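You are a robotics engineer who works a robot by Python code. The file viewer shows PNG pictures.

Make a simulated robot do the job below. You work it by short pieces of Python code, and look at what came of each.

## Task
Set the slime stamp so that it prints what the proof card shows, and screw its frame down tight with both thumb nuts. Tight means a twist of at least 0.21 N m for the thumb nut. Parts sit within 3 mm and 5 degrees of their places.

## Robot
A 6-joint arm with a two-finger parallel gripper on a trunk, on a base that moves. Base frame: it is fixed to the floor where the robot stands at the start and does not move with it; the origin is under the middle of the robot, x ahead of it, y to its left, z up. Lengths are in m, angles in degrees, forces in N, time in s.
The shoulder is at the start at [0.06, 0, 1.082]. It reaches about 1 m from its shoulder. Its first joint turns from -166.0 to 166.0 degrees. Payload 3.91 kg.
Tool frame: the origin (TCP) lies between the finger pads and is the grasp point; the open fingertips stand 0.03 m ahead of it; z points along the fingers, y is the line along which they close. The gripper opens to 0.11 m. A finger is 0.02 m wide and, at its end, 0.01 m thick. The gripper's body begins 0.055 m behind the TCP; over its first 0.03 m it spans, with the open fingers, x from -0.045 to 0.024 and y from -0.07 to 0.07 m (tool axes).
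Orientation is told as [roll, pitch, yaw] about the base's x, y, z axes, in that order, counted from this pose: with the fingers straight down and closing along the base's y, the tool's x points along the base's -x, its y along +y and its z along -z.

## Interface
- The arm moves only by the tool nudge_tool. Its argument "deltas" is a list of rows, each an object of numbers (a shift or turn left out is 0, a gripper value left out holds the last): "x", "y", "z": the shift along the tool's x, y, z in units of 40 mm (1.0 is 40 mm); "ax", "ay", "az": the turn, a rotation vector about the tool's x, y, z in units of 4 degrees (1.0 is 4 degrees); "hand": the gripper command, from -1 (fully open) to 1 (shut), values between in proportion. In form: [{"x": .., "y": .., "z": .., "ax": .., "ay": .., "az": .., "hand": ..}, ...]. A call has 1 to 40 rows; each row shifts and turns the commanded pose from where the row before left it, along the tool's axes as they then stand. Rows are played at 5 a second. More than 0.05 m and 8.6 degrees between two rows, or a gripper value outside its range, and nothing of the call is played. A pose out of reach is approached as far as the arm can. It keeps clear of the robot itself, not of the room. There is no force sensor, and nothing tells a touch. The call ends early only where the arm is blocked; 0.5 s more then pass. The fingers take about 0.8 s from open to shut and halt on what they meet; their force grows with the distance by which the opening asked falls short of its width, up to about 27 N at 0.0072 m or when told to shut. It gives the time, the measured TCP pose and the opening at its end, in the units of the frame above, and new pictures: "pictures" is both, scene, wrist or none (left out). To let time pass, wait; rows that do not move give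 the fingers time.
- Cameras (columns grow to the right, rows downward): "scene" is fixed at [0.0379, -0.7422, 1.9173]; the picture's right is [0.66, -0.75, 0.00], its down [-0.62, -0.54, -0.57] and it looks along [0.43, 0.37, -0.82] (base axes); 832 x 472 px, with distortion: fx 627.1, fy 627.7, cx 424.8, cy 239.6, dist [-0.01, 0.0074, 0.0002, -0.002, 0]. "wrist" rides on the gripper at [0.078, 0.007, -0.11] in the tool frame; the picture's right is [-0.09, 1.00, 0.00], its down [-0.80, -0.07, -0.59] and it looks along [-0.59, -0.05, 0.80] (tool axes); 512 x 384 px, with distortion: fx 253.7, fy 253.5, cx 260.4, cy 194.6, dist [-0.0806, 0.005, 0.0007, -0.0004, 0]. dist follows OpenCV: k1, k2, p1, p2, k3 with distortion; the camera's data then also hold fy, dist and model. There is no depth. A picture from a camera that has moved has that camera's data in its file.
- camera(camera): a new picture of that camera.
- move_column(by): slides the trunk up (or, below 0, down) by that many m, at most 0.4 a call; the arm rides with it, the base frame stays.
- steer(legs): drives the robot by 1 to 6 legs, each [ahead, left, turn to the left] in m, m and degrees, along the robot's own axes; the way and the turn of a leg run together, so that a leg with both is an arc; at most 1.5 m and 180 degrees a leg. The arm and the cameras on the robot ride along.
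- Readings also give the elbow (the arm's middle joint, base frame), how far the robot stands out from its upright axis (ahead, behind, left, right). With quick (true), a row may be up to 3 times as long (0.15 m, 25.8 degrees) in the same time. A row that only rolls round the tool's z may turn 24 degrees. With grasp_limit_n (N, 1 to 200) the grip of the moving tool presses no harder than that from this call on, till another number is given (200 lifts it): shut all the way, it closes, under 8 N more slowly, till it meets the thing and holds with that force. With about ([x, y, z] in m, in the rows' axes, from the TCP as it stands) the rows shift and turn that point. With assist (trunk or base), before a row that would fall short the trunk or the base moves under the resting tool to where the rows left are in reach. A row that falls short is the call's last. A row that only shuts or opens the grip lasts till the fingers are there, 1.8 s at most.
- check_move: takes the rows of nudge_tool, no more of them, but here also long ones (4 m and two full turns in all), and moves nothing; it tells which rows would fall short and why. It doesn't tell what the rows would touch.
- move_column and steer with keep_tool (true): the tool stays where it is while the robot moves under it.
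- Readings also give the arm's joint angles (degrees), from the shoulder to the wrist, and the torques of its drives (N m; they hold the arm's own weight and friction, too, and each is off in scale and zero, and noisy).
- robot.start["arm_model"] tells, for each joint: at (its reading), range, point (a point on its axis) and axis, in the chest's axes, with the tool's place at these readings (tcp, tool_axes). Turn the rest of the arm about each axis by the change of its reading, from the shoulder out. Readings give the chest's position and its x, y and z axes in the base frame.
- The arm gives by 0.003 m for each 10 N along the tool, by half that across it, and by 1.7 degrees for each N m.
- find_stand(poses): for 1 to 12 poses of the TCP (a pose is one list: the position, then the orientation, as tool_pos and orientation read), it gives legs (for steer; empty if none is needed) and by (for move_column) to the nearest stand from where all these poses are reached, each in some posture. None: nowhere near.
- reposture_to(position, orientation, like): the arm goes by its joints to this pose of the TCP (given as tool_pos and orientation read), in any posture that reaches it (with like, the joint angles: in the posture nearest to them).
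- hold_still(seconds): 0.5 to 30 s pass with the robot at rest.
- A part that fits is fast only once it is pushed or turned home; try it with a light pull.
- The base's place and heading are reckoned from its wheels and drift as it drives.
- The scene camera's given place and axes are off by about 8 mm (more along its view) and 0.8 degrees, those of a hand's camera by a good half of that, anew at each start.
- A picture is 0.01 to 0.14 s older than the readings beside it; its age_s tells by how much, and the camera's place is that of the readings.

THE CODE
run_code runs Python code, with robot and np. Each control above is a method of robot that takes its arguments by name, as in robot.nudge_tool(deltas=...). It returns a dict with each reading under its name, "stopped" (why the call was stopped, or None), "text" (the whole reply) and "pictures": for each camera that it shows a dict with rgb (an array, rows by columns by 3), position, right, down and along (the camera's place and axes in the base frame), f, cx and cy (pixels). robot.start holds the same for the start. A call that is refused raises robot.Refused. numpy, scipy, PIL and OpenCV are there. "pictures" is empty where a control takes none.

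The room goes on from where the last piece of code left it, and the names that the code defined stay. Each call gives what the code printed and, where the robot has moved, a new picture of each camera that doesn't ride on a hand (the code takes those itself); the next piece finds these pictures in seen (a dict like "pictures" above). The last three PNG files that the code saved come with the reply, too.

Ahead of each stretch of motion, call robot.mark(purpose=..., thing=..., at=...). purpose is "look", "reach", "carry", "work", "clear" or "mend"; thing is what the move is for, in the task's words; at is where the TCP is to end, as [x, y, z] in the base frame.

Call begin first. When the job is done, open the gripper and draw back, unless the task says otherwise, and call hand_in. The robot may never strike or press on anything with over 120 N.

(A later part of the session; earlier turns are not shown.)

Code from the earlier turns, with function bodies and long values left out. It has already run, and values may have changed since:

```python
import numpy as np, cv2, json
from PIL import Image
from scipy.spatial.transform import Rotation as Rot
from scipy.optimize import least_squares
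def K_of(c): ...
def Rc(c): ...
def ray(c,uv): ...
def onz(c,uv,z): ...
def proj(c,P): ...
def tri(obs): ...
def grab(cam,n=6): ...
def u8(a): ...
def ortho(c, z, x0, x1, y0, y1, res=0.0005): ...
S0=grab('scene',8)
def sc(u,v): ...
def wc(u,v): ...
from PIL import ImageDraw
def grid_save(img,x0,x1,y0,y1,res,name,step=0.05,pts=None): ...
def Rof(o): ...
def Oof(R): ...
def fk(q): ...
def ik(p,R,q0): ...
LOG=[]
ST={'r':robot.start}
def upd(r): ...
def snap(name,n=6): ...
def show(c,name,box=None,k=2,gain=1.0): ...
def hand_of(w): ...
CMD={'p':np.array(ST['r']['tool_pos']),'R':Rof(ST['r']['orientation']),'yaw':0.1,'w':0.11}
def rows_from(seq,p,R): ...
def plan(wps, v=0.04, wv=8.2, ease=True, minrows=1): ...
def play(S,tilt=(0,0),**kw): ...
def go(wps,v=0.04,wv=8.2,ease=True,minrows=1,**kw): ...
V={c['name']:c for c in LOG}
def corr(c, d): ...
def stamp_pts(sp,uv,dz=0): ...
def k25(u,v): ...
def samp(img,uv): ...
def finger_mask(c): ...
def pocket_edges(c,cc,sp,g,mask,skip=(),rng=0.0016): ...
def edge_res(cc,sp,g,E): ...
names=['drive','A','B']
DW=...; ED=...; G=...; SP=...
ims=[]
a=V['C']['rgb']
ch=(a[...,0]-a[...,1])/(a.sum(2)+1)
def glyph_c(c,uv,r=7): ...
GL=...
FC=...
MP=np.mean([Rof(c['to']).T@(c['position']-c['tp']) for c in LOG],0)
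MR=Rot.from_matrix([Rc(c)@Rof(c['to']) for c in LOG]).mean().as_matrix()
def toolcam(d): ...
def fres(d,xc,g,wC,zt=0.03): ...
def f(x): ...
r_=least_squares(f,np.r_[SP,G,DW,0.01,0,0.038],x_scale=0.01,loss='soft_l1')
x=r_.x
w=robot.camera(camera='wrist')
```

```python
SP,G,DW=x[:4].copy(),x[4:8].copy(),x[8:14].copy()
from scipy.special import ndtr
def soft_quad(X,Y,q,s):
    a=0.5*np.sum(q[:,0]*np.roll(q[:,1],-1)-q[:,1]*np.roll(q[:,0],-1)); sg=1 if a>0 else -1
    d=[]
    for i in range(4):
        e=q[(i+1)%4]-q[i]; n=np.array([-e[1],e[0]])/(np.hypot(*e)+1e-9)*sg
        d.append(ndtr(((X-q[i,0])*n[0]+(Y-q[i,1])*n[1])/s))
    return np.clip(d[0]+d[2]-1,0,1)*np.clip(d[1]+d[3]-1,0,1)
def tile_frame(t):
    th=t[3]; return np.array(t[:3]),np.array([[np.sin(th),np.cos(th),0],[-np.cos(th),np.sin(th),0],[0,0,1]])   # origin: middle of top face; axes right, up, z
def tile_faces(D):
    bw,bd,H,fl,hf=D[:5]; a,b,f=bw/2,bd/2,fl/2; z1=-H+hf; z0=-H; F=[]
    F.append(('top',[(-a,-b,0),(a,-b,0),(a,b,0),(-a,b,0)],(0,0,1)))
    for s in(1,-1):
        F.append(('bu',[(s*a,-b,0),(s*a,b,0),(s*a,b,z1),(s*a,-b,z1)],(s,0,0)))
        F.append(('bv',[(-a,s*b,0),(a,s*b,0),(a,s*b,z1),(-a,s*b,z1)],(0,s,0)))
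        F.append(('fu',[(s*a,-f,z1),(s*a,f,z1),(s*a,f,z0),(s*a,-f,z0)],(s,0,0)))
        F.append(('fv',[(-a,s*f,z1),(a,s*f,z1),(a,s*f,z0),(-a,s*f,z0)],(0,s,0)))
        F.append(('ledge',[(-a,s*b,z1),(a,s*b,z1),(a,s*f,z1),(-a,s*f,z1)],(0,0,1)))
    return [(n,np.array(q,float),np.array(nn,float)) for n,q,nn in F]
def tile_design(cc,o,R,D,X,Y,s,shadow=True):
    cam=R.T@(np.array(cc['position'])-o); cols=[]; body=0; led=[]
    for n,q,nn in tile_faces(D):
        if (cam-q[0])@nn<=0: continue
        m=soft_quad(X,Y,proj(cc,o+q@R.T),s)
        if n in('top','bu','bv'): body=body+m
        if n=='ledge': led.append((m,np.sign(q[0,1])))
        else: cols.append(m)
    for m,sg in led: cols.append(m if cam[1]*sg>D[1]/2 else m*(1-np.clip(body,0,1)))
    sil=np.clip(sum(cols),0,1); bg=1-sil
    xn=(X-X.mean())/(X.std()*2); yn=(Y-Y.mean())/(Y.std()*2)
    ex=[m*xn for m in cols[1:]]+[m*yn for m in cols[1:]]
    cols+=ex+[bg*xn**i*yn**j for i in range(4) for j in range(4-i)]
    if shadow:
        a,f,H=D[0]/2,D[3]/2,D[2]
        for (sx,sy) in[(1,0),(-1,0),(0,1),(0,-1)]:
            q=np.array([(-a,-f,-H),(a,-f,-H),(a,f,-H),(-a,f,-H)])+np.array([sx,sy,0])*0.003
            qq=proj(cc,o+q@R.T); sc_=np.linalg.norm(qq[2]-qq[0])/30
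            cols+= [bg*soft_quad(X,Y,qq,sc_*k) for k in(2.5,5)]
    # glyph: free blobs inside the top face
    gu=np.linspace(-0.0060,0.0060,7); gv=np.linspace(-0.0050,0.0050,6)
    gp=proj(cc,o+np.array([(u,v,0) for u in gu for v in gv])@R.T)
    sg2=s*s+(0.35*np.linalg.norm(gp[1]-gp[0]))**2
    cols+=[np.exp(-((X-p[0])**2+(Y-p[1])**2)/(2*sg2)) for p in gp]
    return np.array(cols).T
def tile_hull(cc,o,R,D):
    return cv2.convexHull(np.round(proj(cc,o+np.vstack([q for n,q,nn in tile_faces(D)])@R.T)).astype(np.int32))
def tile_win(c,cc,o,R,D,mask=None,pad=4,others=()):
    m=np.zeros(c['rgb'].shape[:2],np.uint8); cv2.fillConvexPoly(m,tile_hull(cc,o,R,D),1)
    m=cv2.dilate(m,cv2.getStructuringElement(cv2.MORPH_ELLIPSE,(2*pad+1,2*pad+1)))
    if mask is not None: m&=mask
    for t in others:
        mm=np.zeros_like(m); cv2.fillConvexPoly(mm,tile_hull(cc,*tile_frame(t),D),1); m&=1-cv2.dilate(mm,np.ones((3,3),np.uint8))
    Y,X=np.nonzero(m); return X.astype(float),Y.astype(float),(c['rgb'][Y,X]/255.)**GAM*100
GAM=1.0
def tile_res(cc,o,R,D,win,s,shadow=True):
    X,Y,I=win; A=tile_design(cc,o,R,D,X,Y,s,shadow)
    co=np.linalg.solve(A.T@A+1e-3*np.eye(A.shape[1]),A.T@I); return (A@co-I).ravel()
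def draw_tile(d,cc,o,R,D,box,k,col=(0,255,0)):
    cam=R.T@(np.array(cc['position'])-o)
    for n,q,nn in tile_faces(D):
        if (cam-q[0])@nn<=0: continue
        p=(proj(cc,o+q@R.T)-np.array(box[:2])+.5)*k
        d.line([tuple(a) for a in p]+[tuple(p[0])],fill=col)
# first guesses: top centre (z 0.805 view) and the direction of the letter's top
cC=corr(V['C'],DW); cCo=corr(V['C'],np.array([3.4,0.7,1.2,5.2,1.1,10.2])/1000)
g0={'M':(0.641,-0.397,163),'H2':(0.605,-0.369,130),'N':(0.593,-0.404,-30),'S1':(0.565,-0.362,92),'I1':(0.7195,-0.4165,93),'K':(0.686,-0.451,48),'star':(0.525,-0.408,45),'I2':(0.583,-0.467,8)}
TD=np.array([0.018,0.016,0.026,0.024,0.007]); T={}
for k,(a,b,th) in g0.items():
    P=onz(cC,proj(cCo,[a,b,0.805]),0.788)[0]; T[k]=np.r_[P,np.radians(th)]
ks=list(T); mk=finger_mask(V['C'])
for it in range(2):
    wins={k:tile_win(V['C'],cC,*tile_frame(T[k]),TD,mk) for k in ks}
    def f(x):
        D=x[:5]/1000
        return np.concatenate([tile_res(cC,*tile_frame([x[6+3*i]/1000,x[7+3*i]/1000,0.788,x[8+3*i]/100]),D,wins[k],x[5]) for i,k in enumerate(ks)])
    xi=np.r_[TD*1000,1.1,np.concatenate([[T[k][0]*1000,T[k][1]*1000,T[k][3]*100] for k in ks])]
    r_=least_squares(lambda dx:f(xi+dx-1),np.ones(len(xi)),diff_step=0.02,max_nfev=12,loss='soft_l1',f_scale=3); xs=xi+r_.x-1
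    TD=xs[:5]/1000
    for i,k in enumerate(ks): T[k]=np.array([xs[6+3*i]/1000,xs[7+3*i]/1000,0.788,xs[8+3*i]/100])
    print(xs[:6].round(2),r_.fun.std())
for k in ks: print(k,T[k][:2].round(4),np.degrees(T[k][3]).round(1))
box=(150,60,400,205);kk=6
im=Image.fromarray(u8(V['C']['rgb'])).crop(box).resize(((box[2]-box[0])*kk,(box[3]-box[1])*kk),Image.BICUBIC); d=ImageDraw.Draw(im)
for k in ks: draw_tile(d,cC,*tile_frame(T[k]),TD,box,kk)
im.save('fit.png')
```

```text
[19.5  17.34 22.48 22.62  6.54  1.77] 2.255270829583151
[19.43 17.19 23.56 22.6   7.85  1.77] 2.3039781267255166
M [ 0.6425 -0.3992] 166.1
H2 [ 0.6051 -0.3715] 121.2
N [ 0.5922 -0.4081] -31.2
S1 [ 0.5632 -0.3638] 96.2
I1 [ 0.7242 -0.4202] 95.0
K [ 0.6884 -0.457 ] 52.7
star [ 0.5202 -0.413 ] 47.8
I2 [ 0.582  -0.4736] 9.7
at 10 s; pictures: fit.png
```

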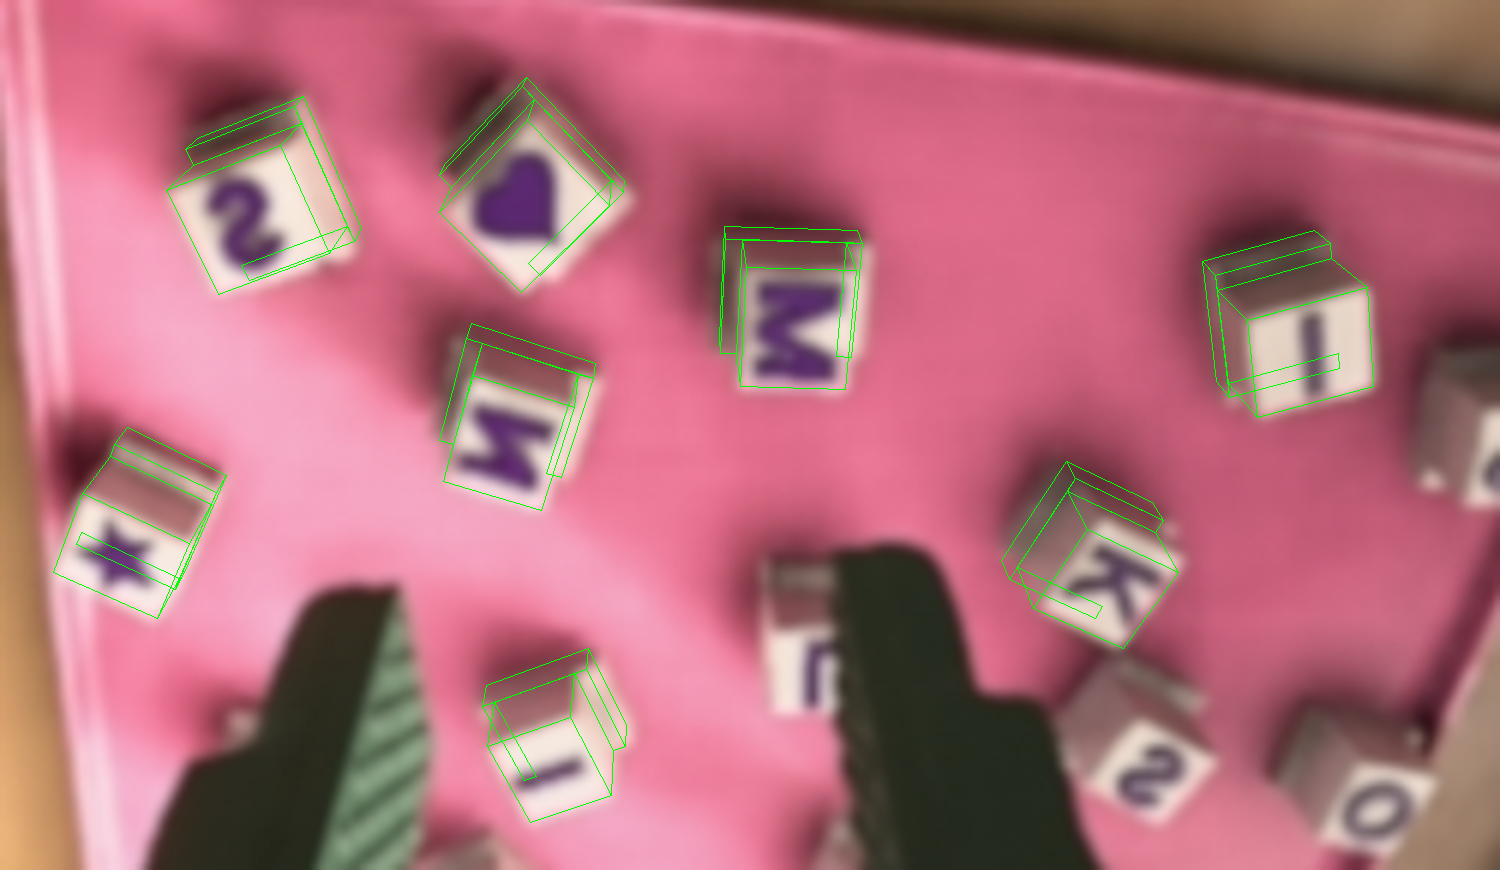

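```python
import time
T0={k:v.copy() for k,v in T.items()}
def gn(f,xi,steps,n=8,sc=3.0,verbose=False):
    x=xi.copy(); lam=1e-3
    def cost(r): return np.sum(2*sc*sc*(np.sqrt(1+(r/sc)**2)-1))
    r=f(x); c0=cost(r)
    for it in range(n):
        J=np.array([(f(x+np.eye(len(x))[i]*steps[i])-f(x-np.eye(len(x))[i]*steps[i]))/2 for i in range(len(x))]).T
        w=1/np.sqrt(1+(r/sc)**2); Hh=J.T@(J*w[:,None]); g=J.T@(r*w)
        dx=-np.linalg.solve(Hh+lam*np.diag(np.diag(Hh))+1e-9*np.eye(len(x)),g); dx=np.clip(dx,-8,8)
        best=None
        for a in(1,2,0.5,0.2):
            rn=f(x+a*dx*steps); cn=cost(rn)
            if cn<c0 and (best is None or cn<best[0]): best=(cn,a,rn)
            if best is not None and a==2: break
        if best is None: break
        x=x+best[1]*dx*steps; r=best[2]; c0=best[0]
        if np.abs(best[1]*dx).max()<0.1: break
    return x,r,c0
for GAM in(2.2,1.0):
    t0=time.time()
    TD=np.array([0.0185,0.0165,0.022,0.0245,0.005]); s_=1.2; T={k:v.copy() for k,v in T0.items()}
    for it in range(3):
        wins={k:tile_win(V['C'],cC,*tile_frame(T[k]),TD,mk) for k in ks}
        for k in ks:
            xx,_,_=gn(lambda x:tile_res(cC,*tile_frame([x[0],x[1],0.788,x[2]]),TD,wins[k],s_),T[k][[0,1,3]],np.array([2e-4,2e-4,0.01]),n=4)
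            T[k][[0,1,3]]=xx
        xx,rr,cst=gn(lambda x:np.concatenate([tile_res(cC,*tile_frame(T[k]),x[:5],wins[k],x[5]) for k in ks]),np.r_[TD,s_],np.r_[[2e-4]*5,0.05],n=3)
        TD,s_=xx[:5],xx[5]; print(GAM,(TD*1000).round(2),round(s_,2),rr.std().round(2))
    for k in ks: print('  ',k,T[k][:2].round(4),np.degrees(T[k][3]).round(1))
    im=Image.fromarray(u8(V['C']['rgb'])).crop(box).resize(((box[2]-box[0])*kk,(box[3]-box[1])*kk),Image.BICUBIC); d=ImageDraw.Draw(im)
    for k in ks: draw_tile(d,cC,*tile_frame(T[k]),TD,box,kk)
    if GAM>2: im.save('fit.png'); keep=(TD.copy(),s_,{k:v.copy() for k,v in T.items()})
    print(time.time()-t0)
```

```text
2.2 [18.7  16.82 24.22 22.54  8.51] 1.8 3.1
2.2 [18.82 16.65 23.37 22.21  8.25] 1.85 3.01
2.2 [18.91 16.72 23.25 22.09  8.33] 1.85 3.01
   M [ 0.6425 -0.3993] 165.3
   H2 [ 0.6052 -0.3716] 121.5
   N [ 0.5923 -0.4081] -31.6
   S1 [ 0.563  -0.3639] 96.4
   I1 [ 0.7241 -0.4202] 95.2
   K [ 0.6885 -0.4568] 53.6
   star [ 0.5205 -0.4132] 47.1
   I2 [ 0.5819 -0.4733] 10.4
16.802680492401123
1.0 [18.95 17.33 24.84 23.02  9.01] 1.73 2.35
1.0 [19.21 17.24 24.74 22.92  8.74] 1.75 2.31
1.0 [19.34 17.2  24.52 22.92  8.46] 1.75 2.3
   M [ 0.6425 -0.3992] 166.1
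   H2 [ 0.6051 -0.3716] 121.4
   N [ 0.5922 -0.4081] -31.1
   S1 [ 0.5631 -0.3638] 96.5
   I1 [ 0.7242 -0.4202] 95.2
   K [ 0.6885 -0.4569] 52.7
   star [ 0.5201 -0.4129] 48.1
   I2 [ 0.582  -0.4736] 9.6
17.869599103927612
at 10 s; pictures: fit.png
```

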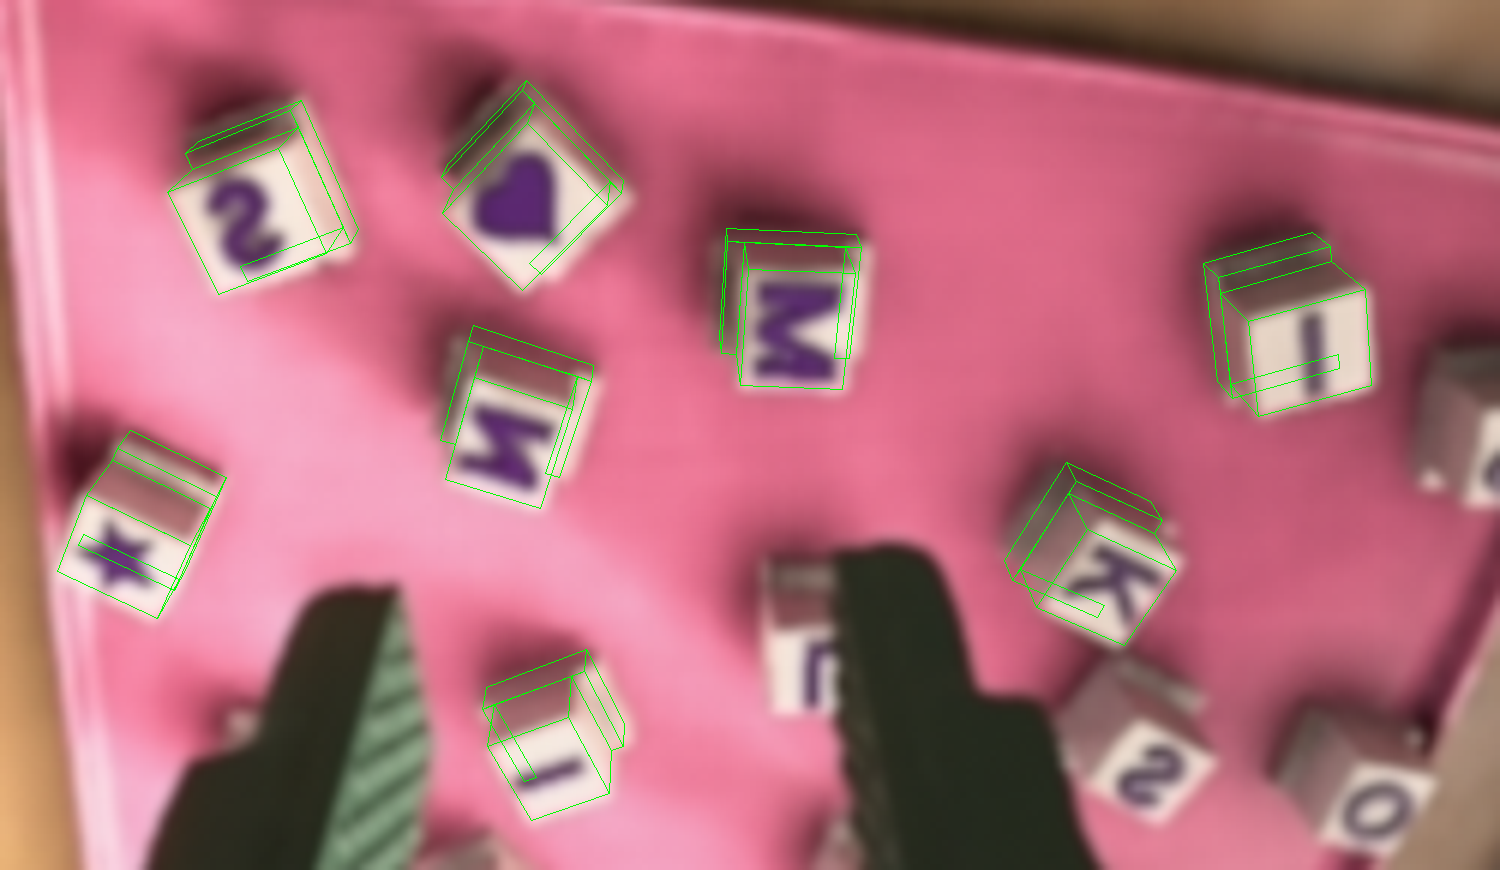

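```python
GAM=2.2; T={k:v.copy() for k,v in keep[2].items()}; TD=np.array([0.0184,0.0162,0.023,0.024,0.0075]); SW=1.7
def sc_from_o(u,v,z=0.785):  # pixel of the first top-down picture -> scene pixel
    return proj(S0,[1.05-v*0.0006,0.08-u*0.0006,z])[0]
g1={'H1':((875,515),-90),'O':((991,552),45),'I1':((831,577),95),'K':((890,635),53),'S2':((961,625),45),'G':((1069,635),60),'P':((1161,614),0),
'M':((797,712),166),'L1':((904,720),-100),'E':((1008,718),70),'R':((1081,706),95),'H2':((750,775),121),'N':((812,797),-31),'I2':((922,810),10),
'S1':((740,845),96),'S3':((988,853),30),'L2':((1066,855),45),'star':((821,914),47),'T':((919,909),60),'Y':((1031,965),-170)}
pairs=[(T[k][:3],sc_from_o(*g1[k][0])) for k in T]
for (a,b),uv in {(-1,1):(346,528),(1,1):(557,627),(-1,-1):(270,692),(1,-1):(487,795)}.items():
    pairs.append((stamp_pts(SP,[(a*0.07,b*0.055)])[0],sc_from_o(*uv)))
def f(d): return np.r_[np.concatenate([proj(corr(S0,d),P)[0]-uv for P,uv in pairs])/0.5,d[:3]/0.01,d[3:]/0.015]
r_=least_squares(f,np.zeros(6),x_scale=0.01); DS=r_.x; print((DS*1000).round(1),r_.fun.round(1))
full=np.ones((472,832),np.uint8)
TS={}
for k,(uv,th) in g1.items(): TS[k]=np.r_[onz(corr(S0,DS),[sc_from_o(*uv)],0.788)[0],np.radians(th)]
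for it in range(2):
    cS=corr(S0,DS)
    for k in TS:
        win=tile_win(S0,cS,*tile_frame(TS[k]),TD,None,pad=2)
        xx,_,_=gn(lambda x:tile_res(cS,*tile_frame([x[0],x[1],0.788,x[2]]),TD,win,0.65,False),TS[k][[0,1,3]],np.array([2e-4,2e-4,0.01]),n=8)
        TS[k][[0,1,3]]=xx
    ES=pocket_edges(S0,cS,SP,G,full,rng=0.003)
    pairs=[(T[k][:3],proj(cS,TS[k][:3])[0]) for k in T]
    def f(d): return np.r_[np.concatenate([proj(corr(S0,d),P)[0]-uv for P,uv in pairs])/0.2,edge_res(corr(S0,d),SP,G,ES)/0.001,d[:3]/0.01,d[3:]/0.015]
    r_=least_squares(f,DS,x_scale=0.01,loss='soft_l1'); 
    for k in TS: TS[k][:3]=onz(corr(S0,r_.x),proj(cS,TS[k][:3]),0.788)[0]
    DS=r_.x; print((DS*1000).round(1),len(ES),edge_res(corr(S0,DS),SP,G,ES).std())
cS=corr(S0,DS)
for k in TS: print(k,TS[k][:2].round(4),np.degrees(TS[k][3]).round(1), ((TS[k]-T[k])*[1000,1000,0,57.3]).round(1) if k in T else '')
b=(0.44,0.79,-0.66,-0.33); res=0.00025
im=Image.fromarray(u8(ortho(cS,0.789,*b,res=res))); d=ImageDraw.Draw(im)
for k,t in TS.items():
    o,R=tile_frame(t); q=o+np.array([(-.0092,-.0081,0),(.0092,-.0081,0),(.0092,.0081,0),(0,.012,0),(-.0092,.0081,0),(-.0092,-.0081,0)])@R.T
    d.line([((b[3]-p[1])/res,(b[1]-p[0])/res) for p in q],fill=(0,255,0)); d.text(((b[3]-o[1])/res-70,(b[1]-o[0])/res-50),k,fill=(0,0,0))
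im.save('oS.png')
```

```text
[ 9.6 -8.6 -5.7  5.1  2.7  5.9] [ 0.   0.4  1.1  0.6  0.8 -0.5  0.2 -0.3 -0.2  0.4  0.6  1.   0.3  0.1
 -1.4  0.  -0.8  0.8  0.5 -1.  -0.8  1.7 -0.4 -3.3  1.  -0.9 -0.6  0.3
  0.2  0.4]
[  9.6 -12.8  -5.4   1.7   2.8   6.2] 72 0.00026618506004713854
[ 10.  -12.2  -5.    2.1   2.6   6.2] 72 0.0002662915465937376
H1 [ 0.7628 -0.4462] -101.8 
O [ 0.7398 -0.5165] 66.3 
I1 [ 0.7238 -0.4202] 93.8 [-0.2 -0.   0.  -1.3]
K [ 0.6913 -0.4547] 53.5 [ 2.8  2.1  0.  -0.2]
S2 [ 0.6949 -0.4985] 47.4 
G [ 0.6892 -0.5634] 59.7 
P [ 0.6996 -0.6193] -9.9 
M [ 0.6428 -0.399 ] 164.1 [ 0.3  0.4  0.  -1.2]
L1 [ 0.6373 -0.4633] -102.3 
E [ 0.6371 -0.5275] 58.1 
R [ 0.6443 -0.5711] 76.2 
H2 [ 0.6055 -0.3714] 120.1 [ 0.3  0.1  0.  -1.4]
N [ 0.5922 -0.4079] -31.7 [-0.1  0.1  0.  -0.1]
I2 [ 0.5815 -0.4737] 8.0 [-0.5 -0.4  0.  -2.4]
S1 [ 0.5621 -0.3638] 93.2 [-0.8  0.1  0.  -3.2]
S3 [ 0.5573 -0.5146] 21.2 
L2 [ 0.5542 -0.5619] 43.2 
star [ 0.5209 -0.4131] 44.0 [ 0.4  0.   0.  -3.1]
T [ 0.5231 -0.472 ] 65.0 
Y [ 0.4881 -0.5391] -163.0
at 10 s; pictures: oS.png
```

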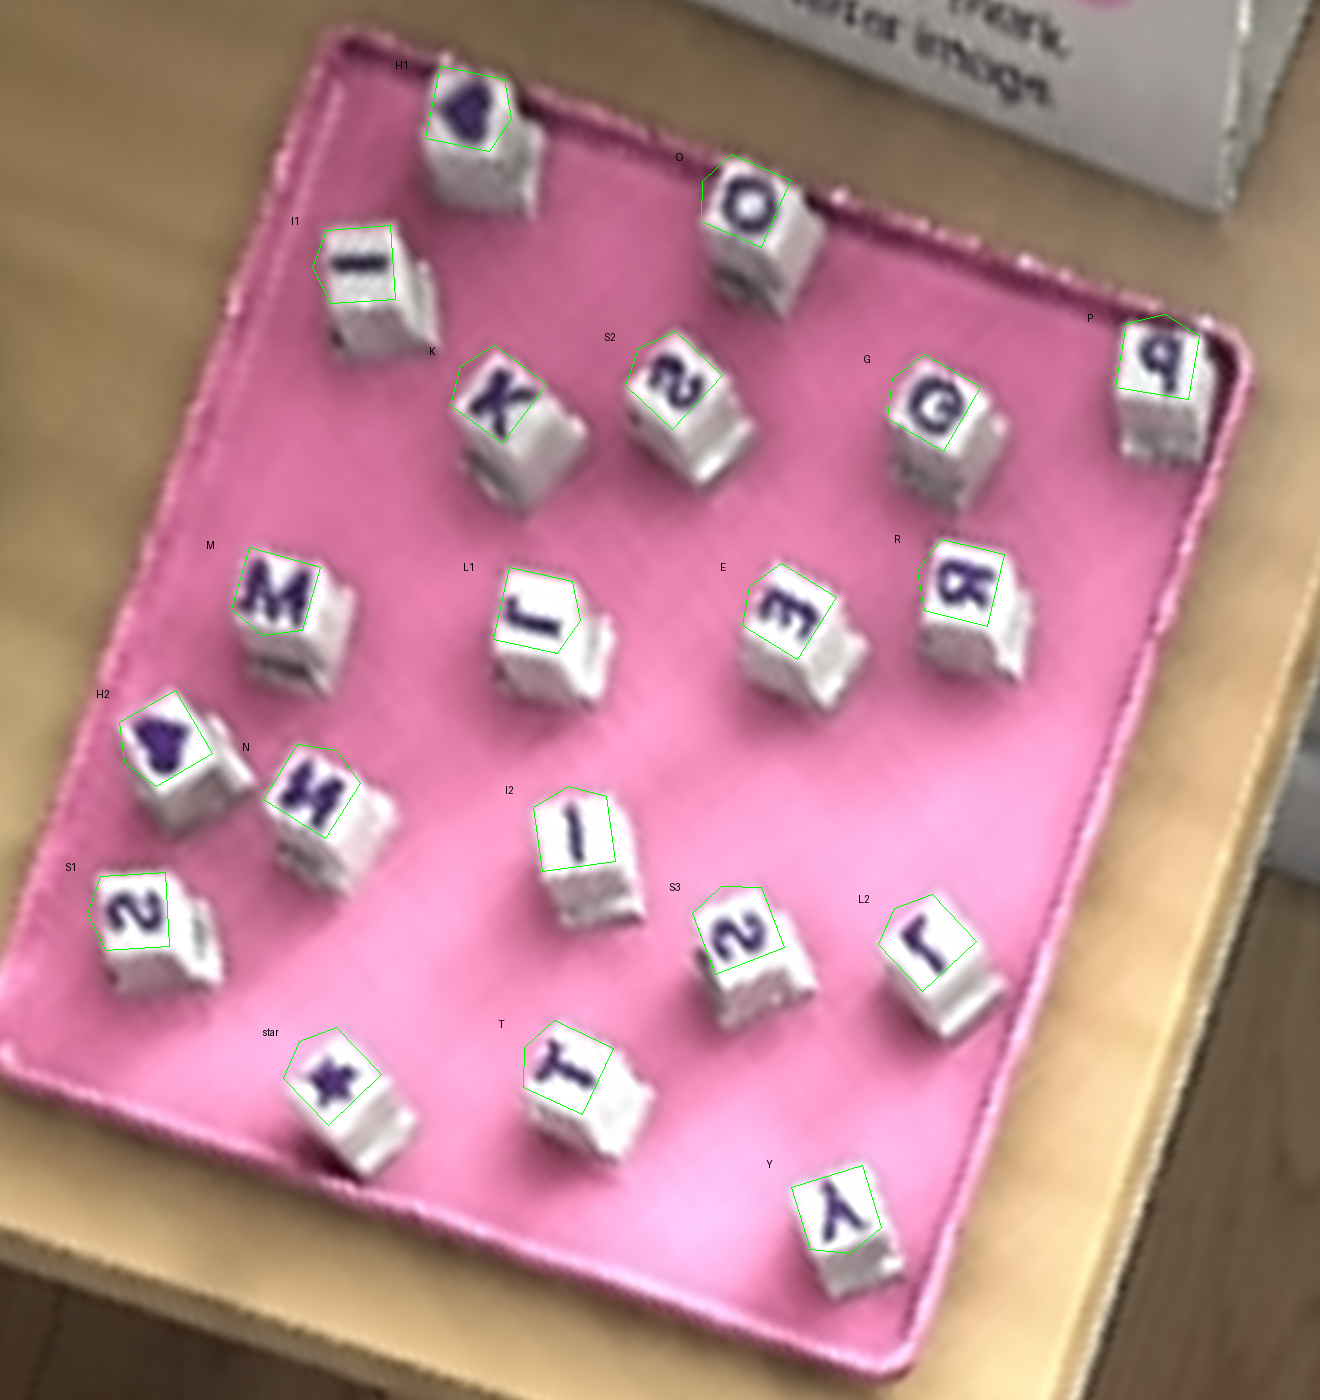

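```python
ZT=0.762
BL,BR=onz(cS,[sc(820,460),sc(1105,835)],ZT); e=(BR-BL)/np.linalg.norm(BR-BL)
def top_of(B,uv):
    d=ray(cS,[uv])[0]; t=((B-cS['position'])@e)/(d@e); return cS['position']+t*d
TL,TR=top_of(BL,sc(1018,212)),top_of(BR,sc(1350,596))
print('card',BL.round(3),BR.round(3),TL.round(3),TR.round(3))
# the heart on the card and others by two cameras
cd=corr(V['drive'],DW)
print('heart',tri([(cS,sc(1013,353)),(cd,k25(143,612))]))
print('S',tri([(cS,sc(930,455)),(cd,k25(190,518))]))
print('BL',tri([(cS,sc(820,460)),(cC,((1468+.5)/3-.5,(156+.5)/3-.5))]))
print('table corner',tri([(cS,sc(12,358)),(cd,k25(800,54))]))
print('tray corner',tri([(cS,sc(368,768)),(cC,((447+.5)/3-.5,(152+.5)/3-.5))]))
TS['K']=T['K'].copy(); TS['S3'][3]=np.radians(111)
for k in T: TS[k]=T[k].copy()
TS['M'][3]-=np.pi
def rect(t,hu,v0,v1):
    o,R=tile_frame(t); return (o+np.array([(-hu,v0,0),(hu,v0,0),(hu,v1,0),(-hu,v1,0)])@R.T)[:,:2]
def pdist(A,B):
    best=-1
    for P_,Q_ in((A,B),(B,A)):
        for i in range(4):
            e=P_[(i+1)%4]-P_[i]; n=np.array([e[1],-e[0]])/np.hypot(*e)
            best=max(best,(Q_@n).min()-(P_@n).max(),(P_@n).min()-(Q_@n).max())
    return best
for k in TS:
    out=[]
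    for k2 in TS:
        if k2==k: continue
        dd=min(pdist(rect(TS[k],0.0105,s*0.014,s*0.026),rect(TS[k2],0.0092,-0.012,0.012)) for s in(1,-1))
        if dd<0.008: out.append((k2,round(dd*1000,1)))
    print(k,out)
```

```text
card [ 0.858 -0.382  0.762] [ 0.756 -0.634  0.762] [ 0.949 -0.419  0.924] [ 0.848 -0.671  0.92 ]
heart (array([ 0.89488399, -0.45812804,  0.88465263]), [array([-0.5,  0.9]), array([0.1, 1.2])])
S (array([ 0.86175946, -0.44281372,  0.81596684]), [array([-0.2,  0.3]), array([0. , 0.4])])
BL (array([ 0.85585207, -0.38268875,  0.76416423]), [array([-0.1,  0.2]), array([ 0.5, -0.1])])
table corner (array([0.60785532, 0.02378777, 0.76226043]), [array([0.2, 0. ]), array([ 0.2, -0.3])])
tray corner (array([ 0.53347715, -0.31827571,  0.76794543]), [array([-0., -0.]), array([0.1, 0.1])])
H1 []
O []
I1 []
K []
S2 []
G []
P []
M [('H2', np.float64(5.1)), ('N', np.float64(6.9))]
L1 []
E [('R', np.float64(6.2))]
R [('E', np.float64(1.9))]
H2 [('M', np.float64(5.1)), ('N', np.float64(7.5))]
N []
I2 []
S1 []
S3 [('L2', np.float64(4.0))]
L2 []
star []
T []
Y []
at 10 s; pictures: none, as the robot has not moved
```

```python
def plan(wps,v=0.04,wv=8.2,ease=True,minrows=1):
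    # wps: (pos, yaw or None, opening or None[, step]); the opening is ordered in one step as its leg begins
    pts=[np.r_[CMD['p'],CMD['yaw'],CMD['w']]]
    for wp in wps:
        pts.append(np.r_[wp[0],wp[1] if wp[1] is not None else pts[-1][3],wp[2] if wp[2] is not None else pts[-1][4]])
    pts=np.array(pts); vs=[wp[3] if len(wp)>3 else v for wp in wps]
    dur=np.array([max(np.linalg.norm(b[:3]-a[:3])/vv,abs(b[3]-a[3])/wv,1e-3) for a,b,vv in zip(pts[:-1],pts[1:],vs)])
    Tt=np.r_[0,np.cumsum(dur)]; ez=ease and Tt[-1]>2
    n=max(int(np.ceil(Tt[-1]+(1.0 if ez else 0)-1e-6)),minrows); st=np.ones(n)
    if ez: st[0]=st[-1]=0.5
    ts=np.cumsum(st)/st.sum()*Tt[-1]
    return np.array([[np.interp(t,Tt,pts[:,k]) for k in range(4)]+[pts[min(np.searchsorted(Tt,t-1e-9),len(pts)-1),4]] for t in ts])
def cam_tool(c):
    # tool pose that goes with the picture's camera place
    R=Rc(c).T@MR0; return np.array(c['position'])-R@MP0,R
MP0=np.array([0.0775,0.00675,-0.11045]); MR0=MR.copy()
def snap(name,n=5):
    c=grab('wrist',n); r=ST['r']; c['name']=name
    c['tp'],R=cam_tool(c); c['to']=Oof(R); c['w']=r['width']; c['q']=np.array(r['joint angles']); c['read']=np.array(r['tool_pos']); c['cmd']=(CMD['p'].copy(),CMD['yaw'])
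    LOG.append(c); V[name]=c; return c
def finger_mask(c,pad=0.0015):
    H,W=384,512; m=np.ones((H,W),np.uint8)
    cv2.fillPoly(m,[np.array([[0,300],[55,256],[445,234],[512,290],[512,384],[0,384]])],0)
    tc=toolcam(DW)
    for sgn in(-1,1):
        for zs,t in[((0.0305+pad,0.012),0.0115),((0.016,-0.06),0.02)]:
            pts=[[x,sgn*y,z] for z in zs for x in(-0.01-pad,0.01+pad) for y in(c['w']/2+0.001-pad,c['w']/2+t+pad+(0.008 if z<0 else 0))]
            cv2.fillConvexPoly(m,cv2.convexHull(np.round(proj(tc,pts)).astype(np.int32)),0)
    m[:3]=0;m[:,:3]=0;m[:,-3:]=0
    return m
def upright(cc,t,half=0.013,n=260,dz=0.001):
    o,R=tile_frame(t); a=np.linspace(-half,half,n); U,Vv=np.meshgrid(a,-a)
    uv=proj(cc,o+np.c_[U.ravel(),Vv.ravel(),np.full(U.size,dz)]@R.T).reshape(n,n,2).astype(np.float32)
    return cv2.remap(cc['rgb'].astype(np.float32),uv[...,0],uv[...,1],cv2.INTER_CUBIC)
def fit_tray(c,k,freez=False):
    cc=corr(c,DW); mk=finger_mask(c); t=TS[k].copy()
    oth=[TS[j] for j in TS if j!=k and j not in DONE and np.linalg.norm(TS[j][:2]-t[:2])<0.06]
    for it in range(3):
        win=tile_win(c,cc,*tile_frame(t),TD,mk,pad=5,others=oth)
        idx=[0,1,2,3] if freez else [0,1,3]
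        def f(x):
            tt=t.copy(); tt[idx]=x; return tile_res(cc,*tile_frame(tt),TD,win,SW)
        xx,rr,_=gn(f,t[idx],np.array([2e-4,2e-4,4e-4,0.01])[idx],n=6); t[idx]=xx
    return t,rr.std()
def crop_fit(c,cc,o,R,half=(50,45),kk=6,draw=True):
    u,v=np.round(proj(cc,o)[0]).astype(int); box=(u-half[0],v-half[1]-8,u+half[0],v+half[1]-8)
    im=Image.fromarray(u8(c['rgb'])).crop(box).resize((2*half[0]*kk,2*half[1]*kk),Image.BICUBIC)
    if draw: draw_tile(ImageDraw.Draw(im),cc,o,R,TD,box,kk)
    return im
def hcat(ims,name):
    W=sum(i.width for i in ims);H=max(i.height for i in ims); o=Image.new('RGB',(W,H)); x=0
    for i in ims: o.paste(i,(x,0)); x+=i.width
    o.save(name)
DONE=set()
t=TS['M']; robot.mark(purpose='reach',thing='letter tile M',at=[t[0],t[1],0.807])
r=go([([t[0],t[1],0.838],np.degrees(t[3])-90,0.030)],v=0.03)
c=snap('hM'); cc=corr(c,DW); print('cam-implied minus cmd',((c['tp']-CMD['p'])*1000).round(1),c['to'].round(2))
t1,e=fit_tray(c,'M'); print(((t1-t)*[1000,1000,1000,57.3]).round(2),e)
hcat([crop_fit(c,cc,*tile_frame(t1),draw=False),crop_fit(c,cc,*tile_frame(t1)),Image.fromarray(u8(upright(cc,t1)))],'fit.png')
show(c,'w.png',box=(0,0,512,270),k=2.5)
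```

```text
t 11.9 pos [0.6413, -0.3995, 0.8374] ori [-0.1, 0.1, -104.8] w 0.0302 err mm [-1.2 -0.2 -0.6] rows 5
cam-implied minus cmd [-1.   0.7  0. ] [-9.0000e-02  4.0000e-02 -1.0478e+02]
[-1.62 -3.56  0.    4.83] 2.9395469891320545
at 12 s; pictures: scene, fit.png, w.png
```

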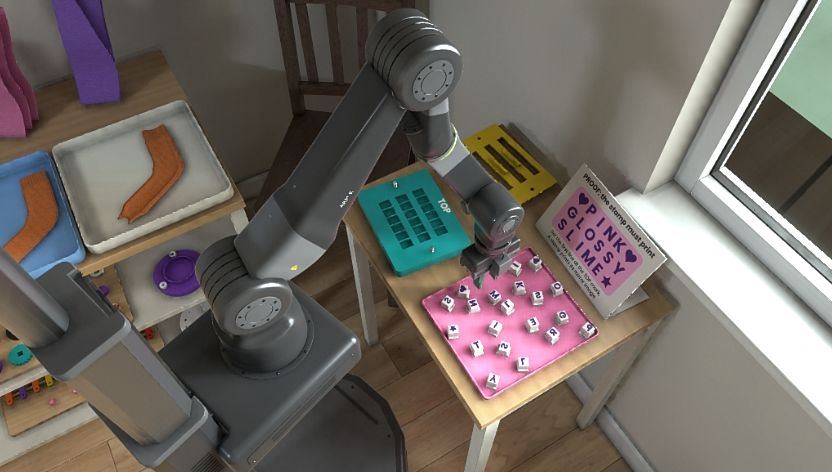

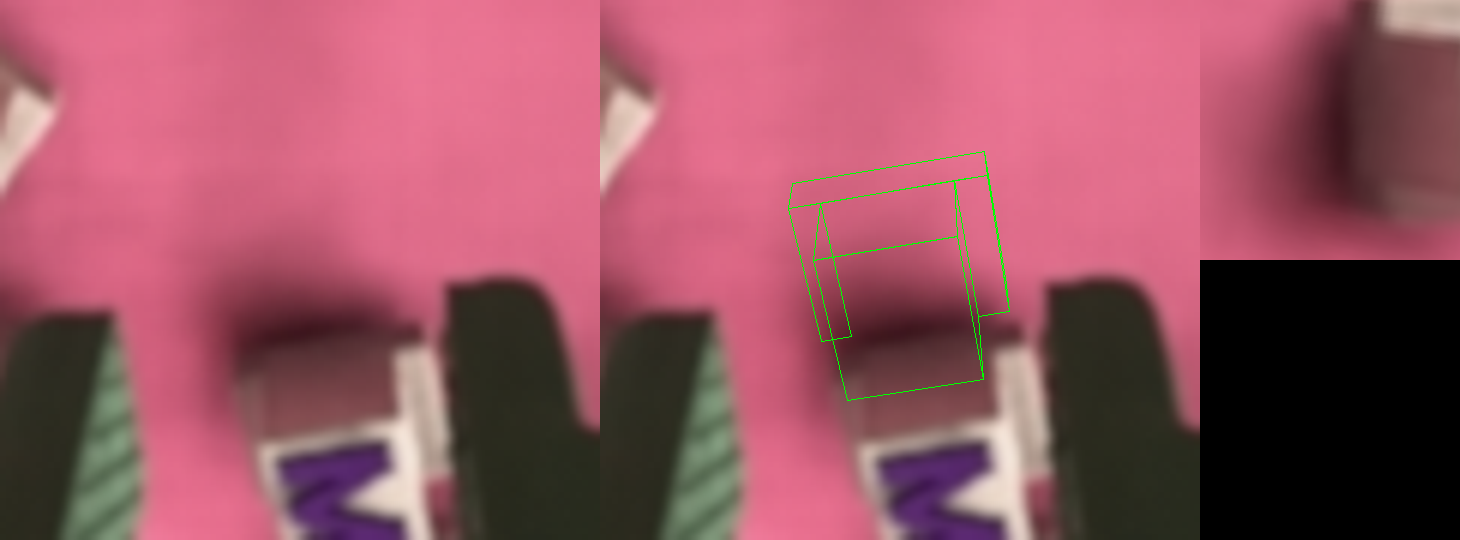

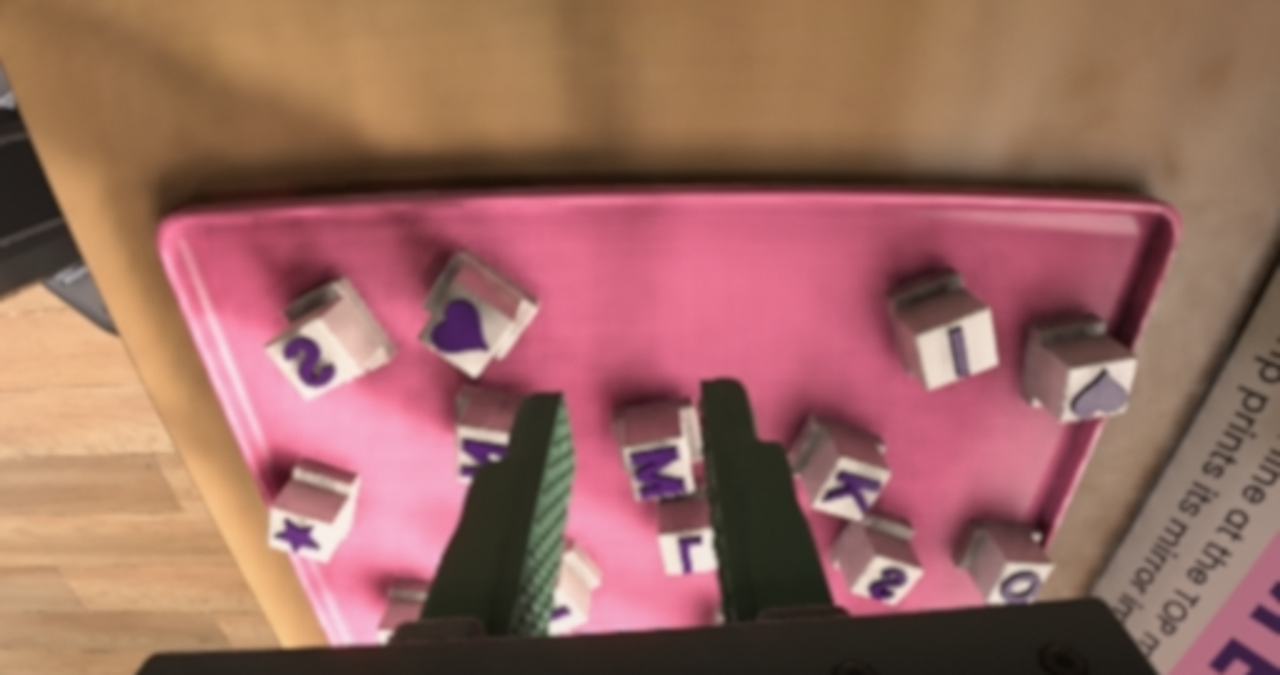

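```python
box=(90,80,470,260);kk=4
im=Image.fromarray(u8(c['rgb'])).crop(box).resize(((box[2]-box[0])*kk,(box[3]-box[1])*kk),Image.BICUBIC); d=ImageDraw.Draw(im)
for k in TS:
    if TS[k][1]>-0.53: draw_tile(d,cc,*tile_frame(TS[k]),TD,box,kk)
im.save('fit.png')
S1_=grab('scene',4)
hcat([Image.fromarray(u8(s['rgb'])).crop((420,235,560,350)).resize((700,575),Image.BICUBIC) for s in(S0,S1_)],'s.png')
for k in ['S1','H2','I1','star','H1','K']:
    t1,e=fit_tray(c,k); print(k,((t1-TS[k])*[1000,1000,1000,57.3]).round(2),round(e,2), tri([(cC,proj(cC,TS[k][:3])[0]),(cc,proj(cc,t1[:3])[0])]))
```

```text
S1 [-1.45  2.05  0.   -2.8 ] 5.43 (array([ 0.5641131 , -0.36211733,  0.79174193]), [array([-0.4, -1.2]), array([0.9, 1.4])])
H2 [0.12 0.11 0.   0.93] 6.84 (array([ 0.60509279, -0.37166074,  0.78753474]), [array([-0., -0.]), array([0. , 0.1])])
I1 [ 1.56  1.64  0.   -0.04] 4.17 (array([ 0.72898897, -0.42533391,  0.77638808]), [array([ 0.8, -0. ]), array([-1.1,  0.1])])
star [-1.73  1.69  0.    0.24] 4.77 (array([ 0.52182286, -0.41089107,  0.7910801 ]), [array([-0.6, -0.9]), array([0.9, 1. ])])
H1 [1.36 1.73 0.   3.37] 4.4 (array([ 0.76699899, -0.44946625,  0.78165449]), [array([ 0.9, -0.3]), array([-1.3,  0.5])])
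K [ 2.45  3.18  0.   -2.55] 1.89 (array([ 0.69245566, -0.46659045,  0.77181821]), [array([0.5, 0.1]), array([-0.8, -0.1])])
at 12 s; pictures: fit.png, s.png
```

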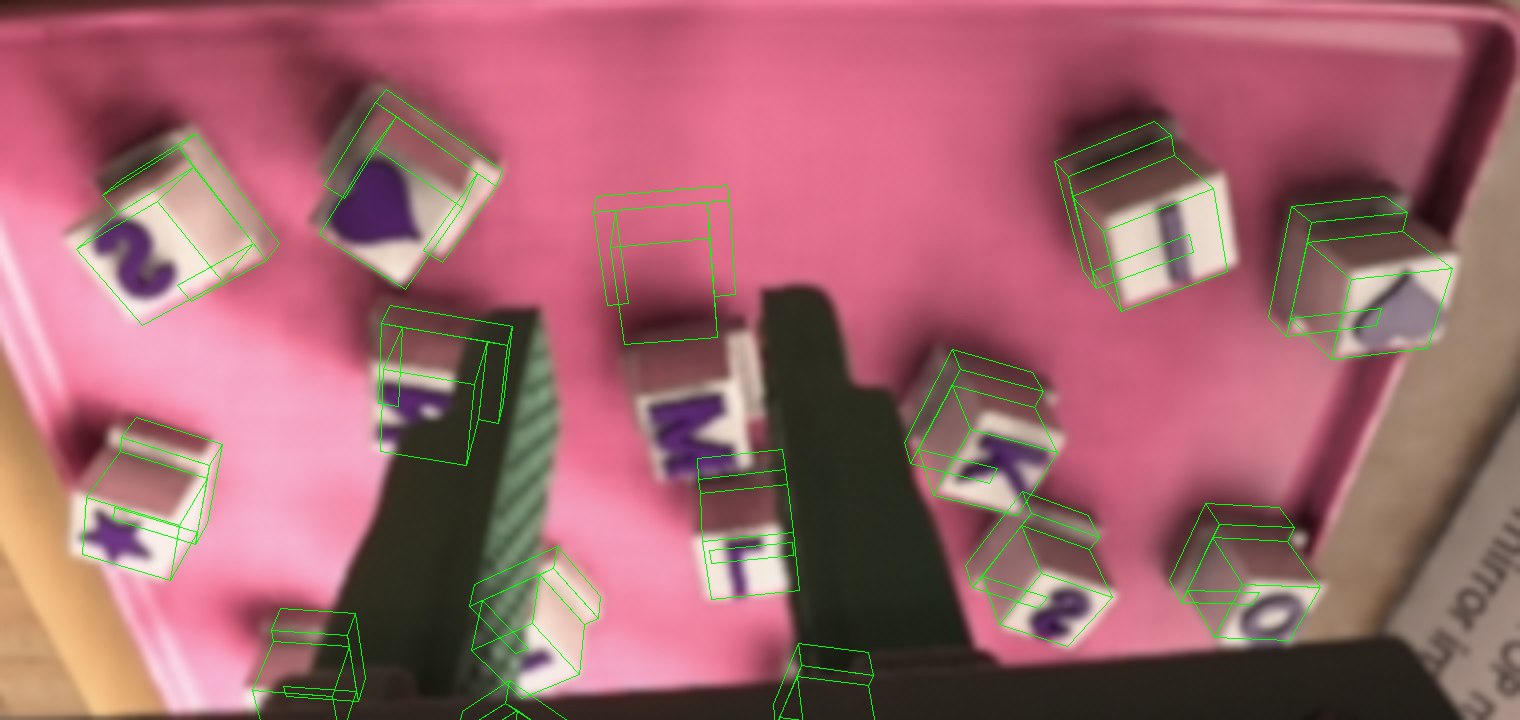

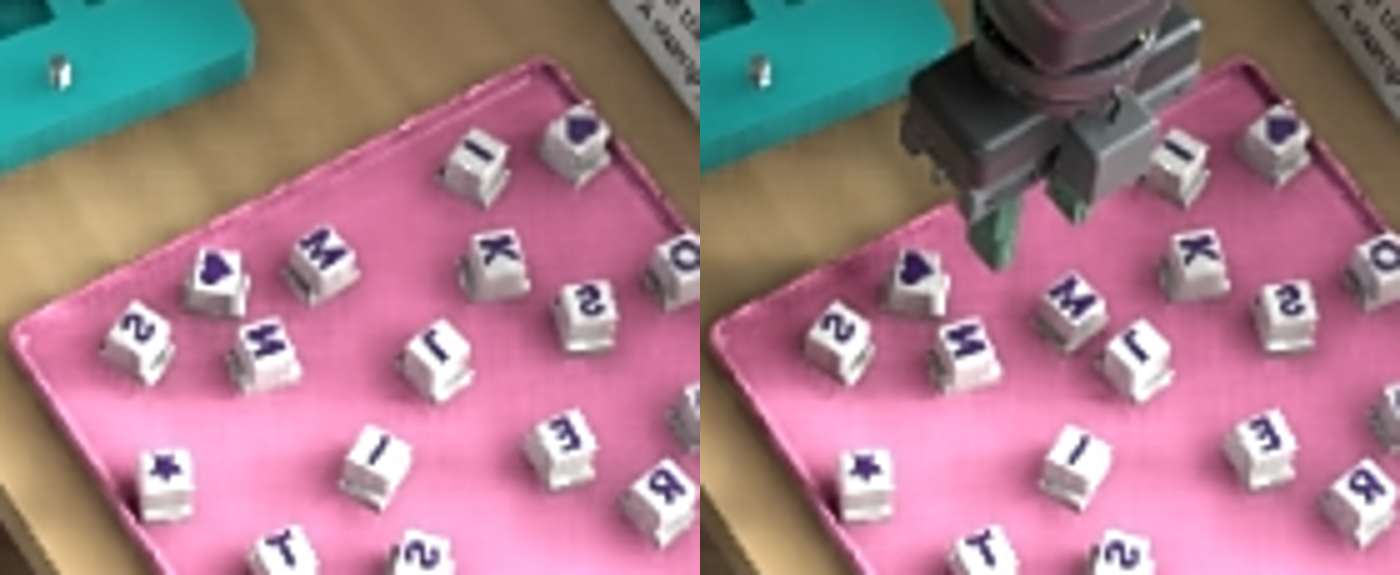

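```python
TS['M'][:3]=onz(cc,[k25(657,470)],0.790)[0]; TS['M'][3]=np.radians(-9)
ks=['S1','H2','I1','star','H1','K']; views=[(V['C'],cC,finger_mask(V['C'])),(c,cc,finger_mask(c))]
ZTOP=0.7905; TD=np.array([0.018,0.016,0.025,0.024,0.0075]); off=np.zeros(2)
for it in range(4):
    for k in TS: TS[k][2]=ZTOP
    wins={(k,i):tile_win(v[0],v[1],*tile_frame(TS[k]),TD,v[2],pad=5,others=[TS[j] for j in TS if j!=k and np.linalg.norm(TS[j][:2]-TS[k][:2])<0.06]) for k in ks for i,v in enumerate(views)}
    def rk(k,t,D,s,off): return np.concatenate([tile_res(v[1],*tile_frame(t+np.r_[off*i,0,0]),D,wins[k,i],s) for i,v in enumerate(views)])
    for k in ks:
        xx,_,_=gn(lambda x:rk(k,np.r_[x[0],x[1],ZTOP,x[2]],TD,SW,off),TS[k][[0,1,3]],np.array([2e-4,2e-4,0.01]),n=4); TS[k][[0,1,3]]=xx
    def sh(k,z):  # slide along the first view's ray as the height changes
        t=TS[k].copy(); t[:3]=onz(cC,proj(cC,t[:3]),z)[0]; return t
    xx,rr,_=gn(lambda x:np.concatenate([rk(k,sh(k,x[6]),x[:5],x[5],x[7:9]) for k in ks]),np.r_[TD,SW,ZTOP,off],np.r_[[2e-4]*5,0.05,4e-4,2e-4,2e-4],n=3)
    for k in ks: TS[k]=sh(k,xx[6])
    TD,SW,ZTOP,off=xx[:5],xx[5],xx[6],xx[7:9]; print((TD*1000).round(2),round(SW,2),round(ZTOP,4),off*1000,rr.std())
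TS['M'][2]=ZTOP
TS['M'],e=fit_tray(c,'M'); print(TS['M'],np.degrees(TS['M'][3]),e)
im=Image.fromarray(u8(c['rgb'])).crop(box).resize(((box[2]-box[0])*kk,(box[3]-box[1])*kk),Image.BICUBIC); d=ImageDraw.Draw(im)
for k in ks+['M']: draw_tile(d,cc,*tile_frame(TS[k]+(np.r_[off,0,0] if k!='M' else 0)),TD,box,kk)
im.save('fit.png')
hcat([Image.fromarray(u8(upright(cc,TS[k]))) for k in ['M','S1','H2','star','K','H1']],'up.png')
```

```text
[18.58 14.81 25.35 22.73  9.91] 2.23 0.7896 [0.20513042 0.86663679] 4.468021665186467
[18.25 15.66 25.16 22.42  9.52] 2.23 0.7909 [0.42618746 1.30511398] 4.130438109770044
[18.07 15.56 24.73 22.4   8.75] 2.24 0.7918 [0.55709641 1.5193316 ] 4.092492021693884
[17.91 15.46 24.64 22.41  8.61] 2.26 0.7927 [0.68480706 1.73054855] 4.055305119208963
[ 0.63836921 -0.42492706  0.79268889 -0.1334327 ] -7.645130420974487 3.6354684267586768
at 12 s; pictures: fit.png, up.png
```

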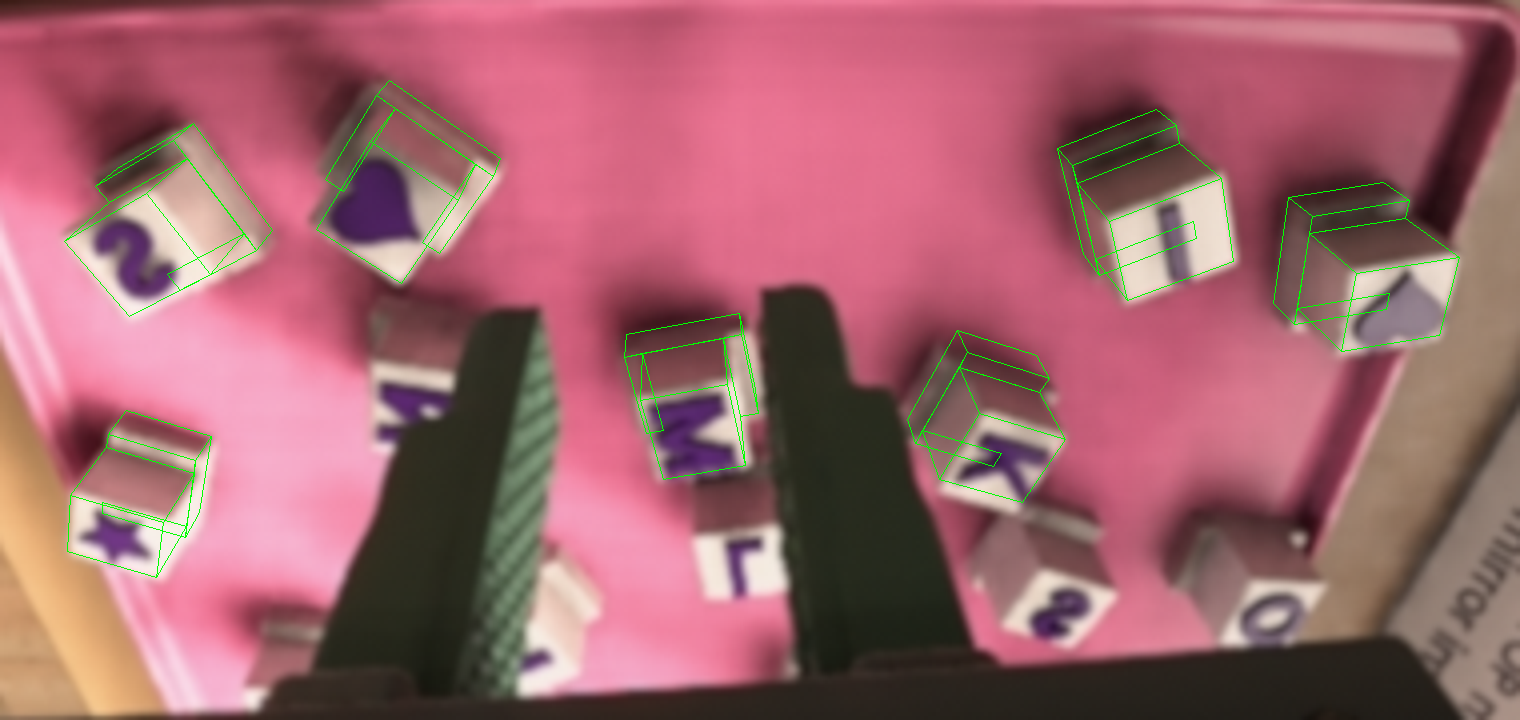

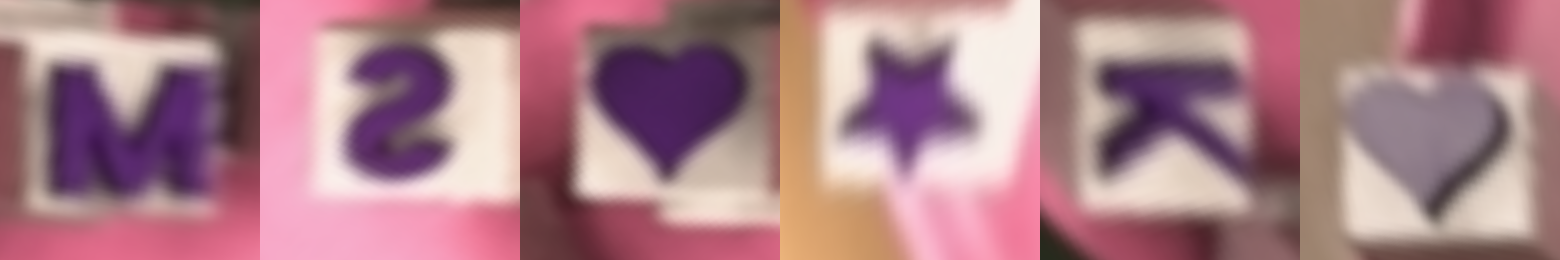

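```python
TS['K'][3]+=np.pi/2; TS['star'][3]-=np.pi
def z_(c,box,k,g=0.8): 
    a=c['rgb'][box[1]:box[3],box[0]:box[2]]; a=a+1.2*(a-cv2.GaussianBlur(a,(0,0),1.3))
    return Image.fromarray(cv2.resize(u8(255*(np.clip(a,0,255)/255)**g),None,fx=k,fy=k,interpolation=cv2.INTER_CUBIC))
hcat([z_(c,(100,92,225,170),7),z_(c,(345,100,460,175),7)],'z.png')
# blur of the wrist camera from the finger's edge
for row in(160,165,170):
    print((c['rgb'][row,274:287,0]).round(0))
```

```text
[ 94. 103. 135. 164. 159. 127.  88.  60.  49.  45.  45.  44.  44.]
[202. 204. 214. 215. 190. 144. 100.  72.  55.  46.  45.  44.  43.]
[200. 191. 194. 208. 212. 176. 113.  67.  53.  48.  45.  44.  43.]
at 12 s; pictures: z.png
```

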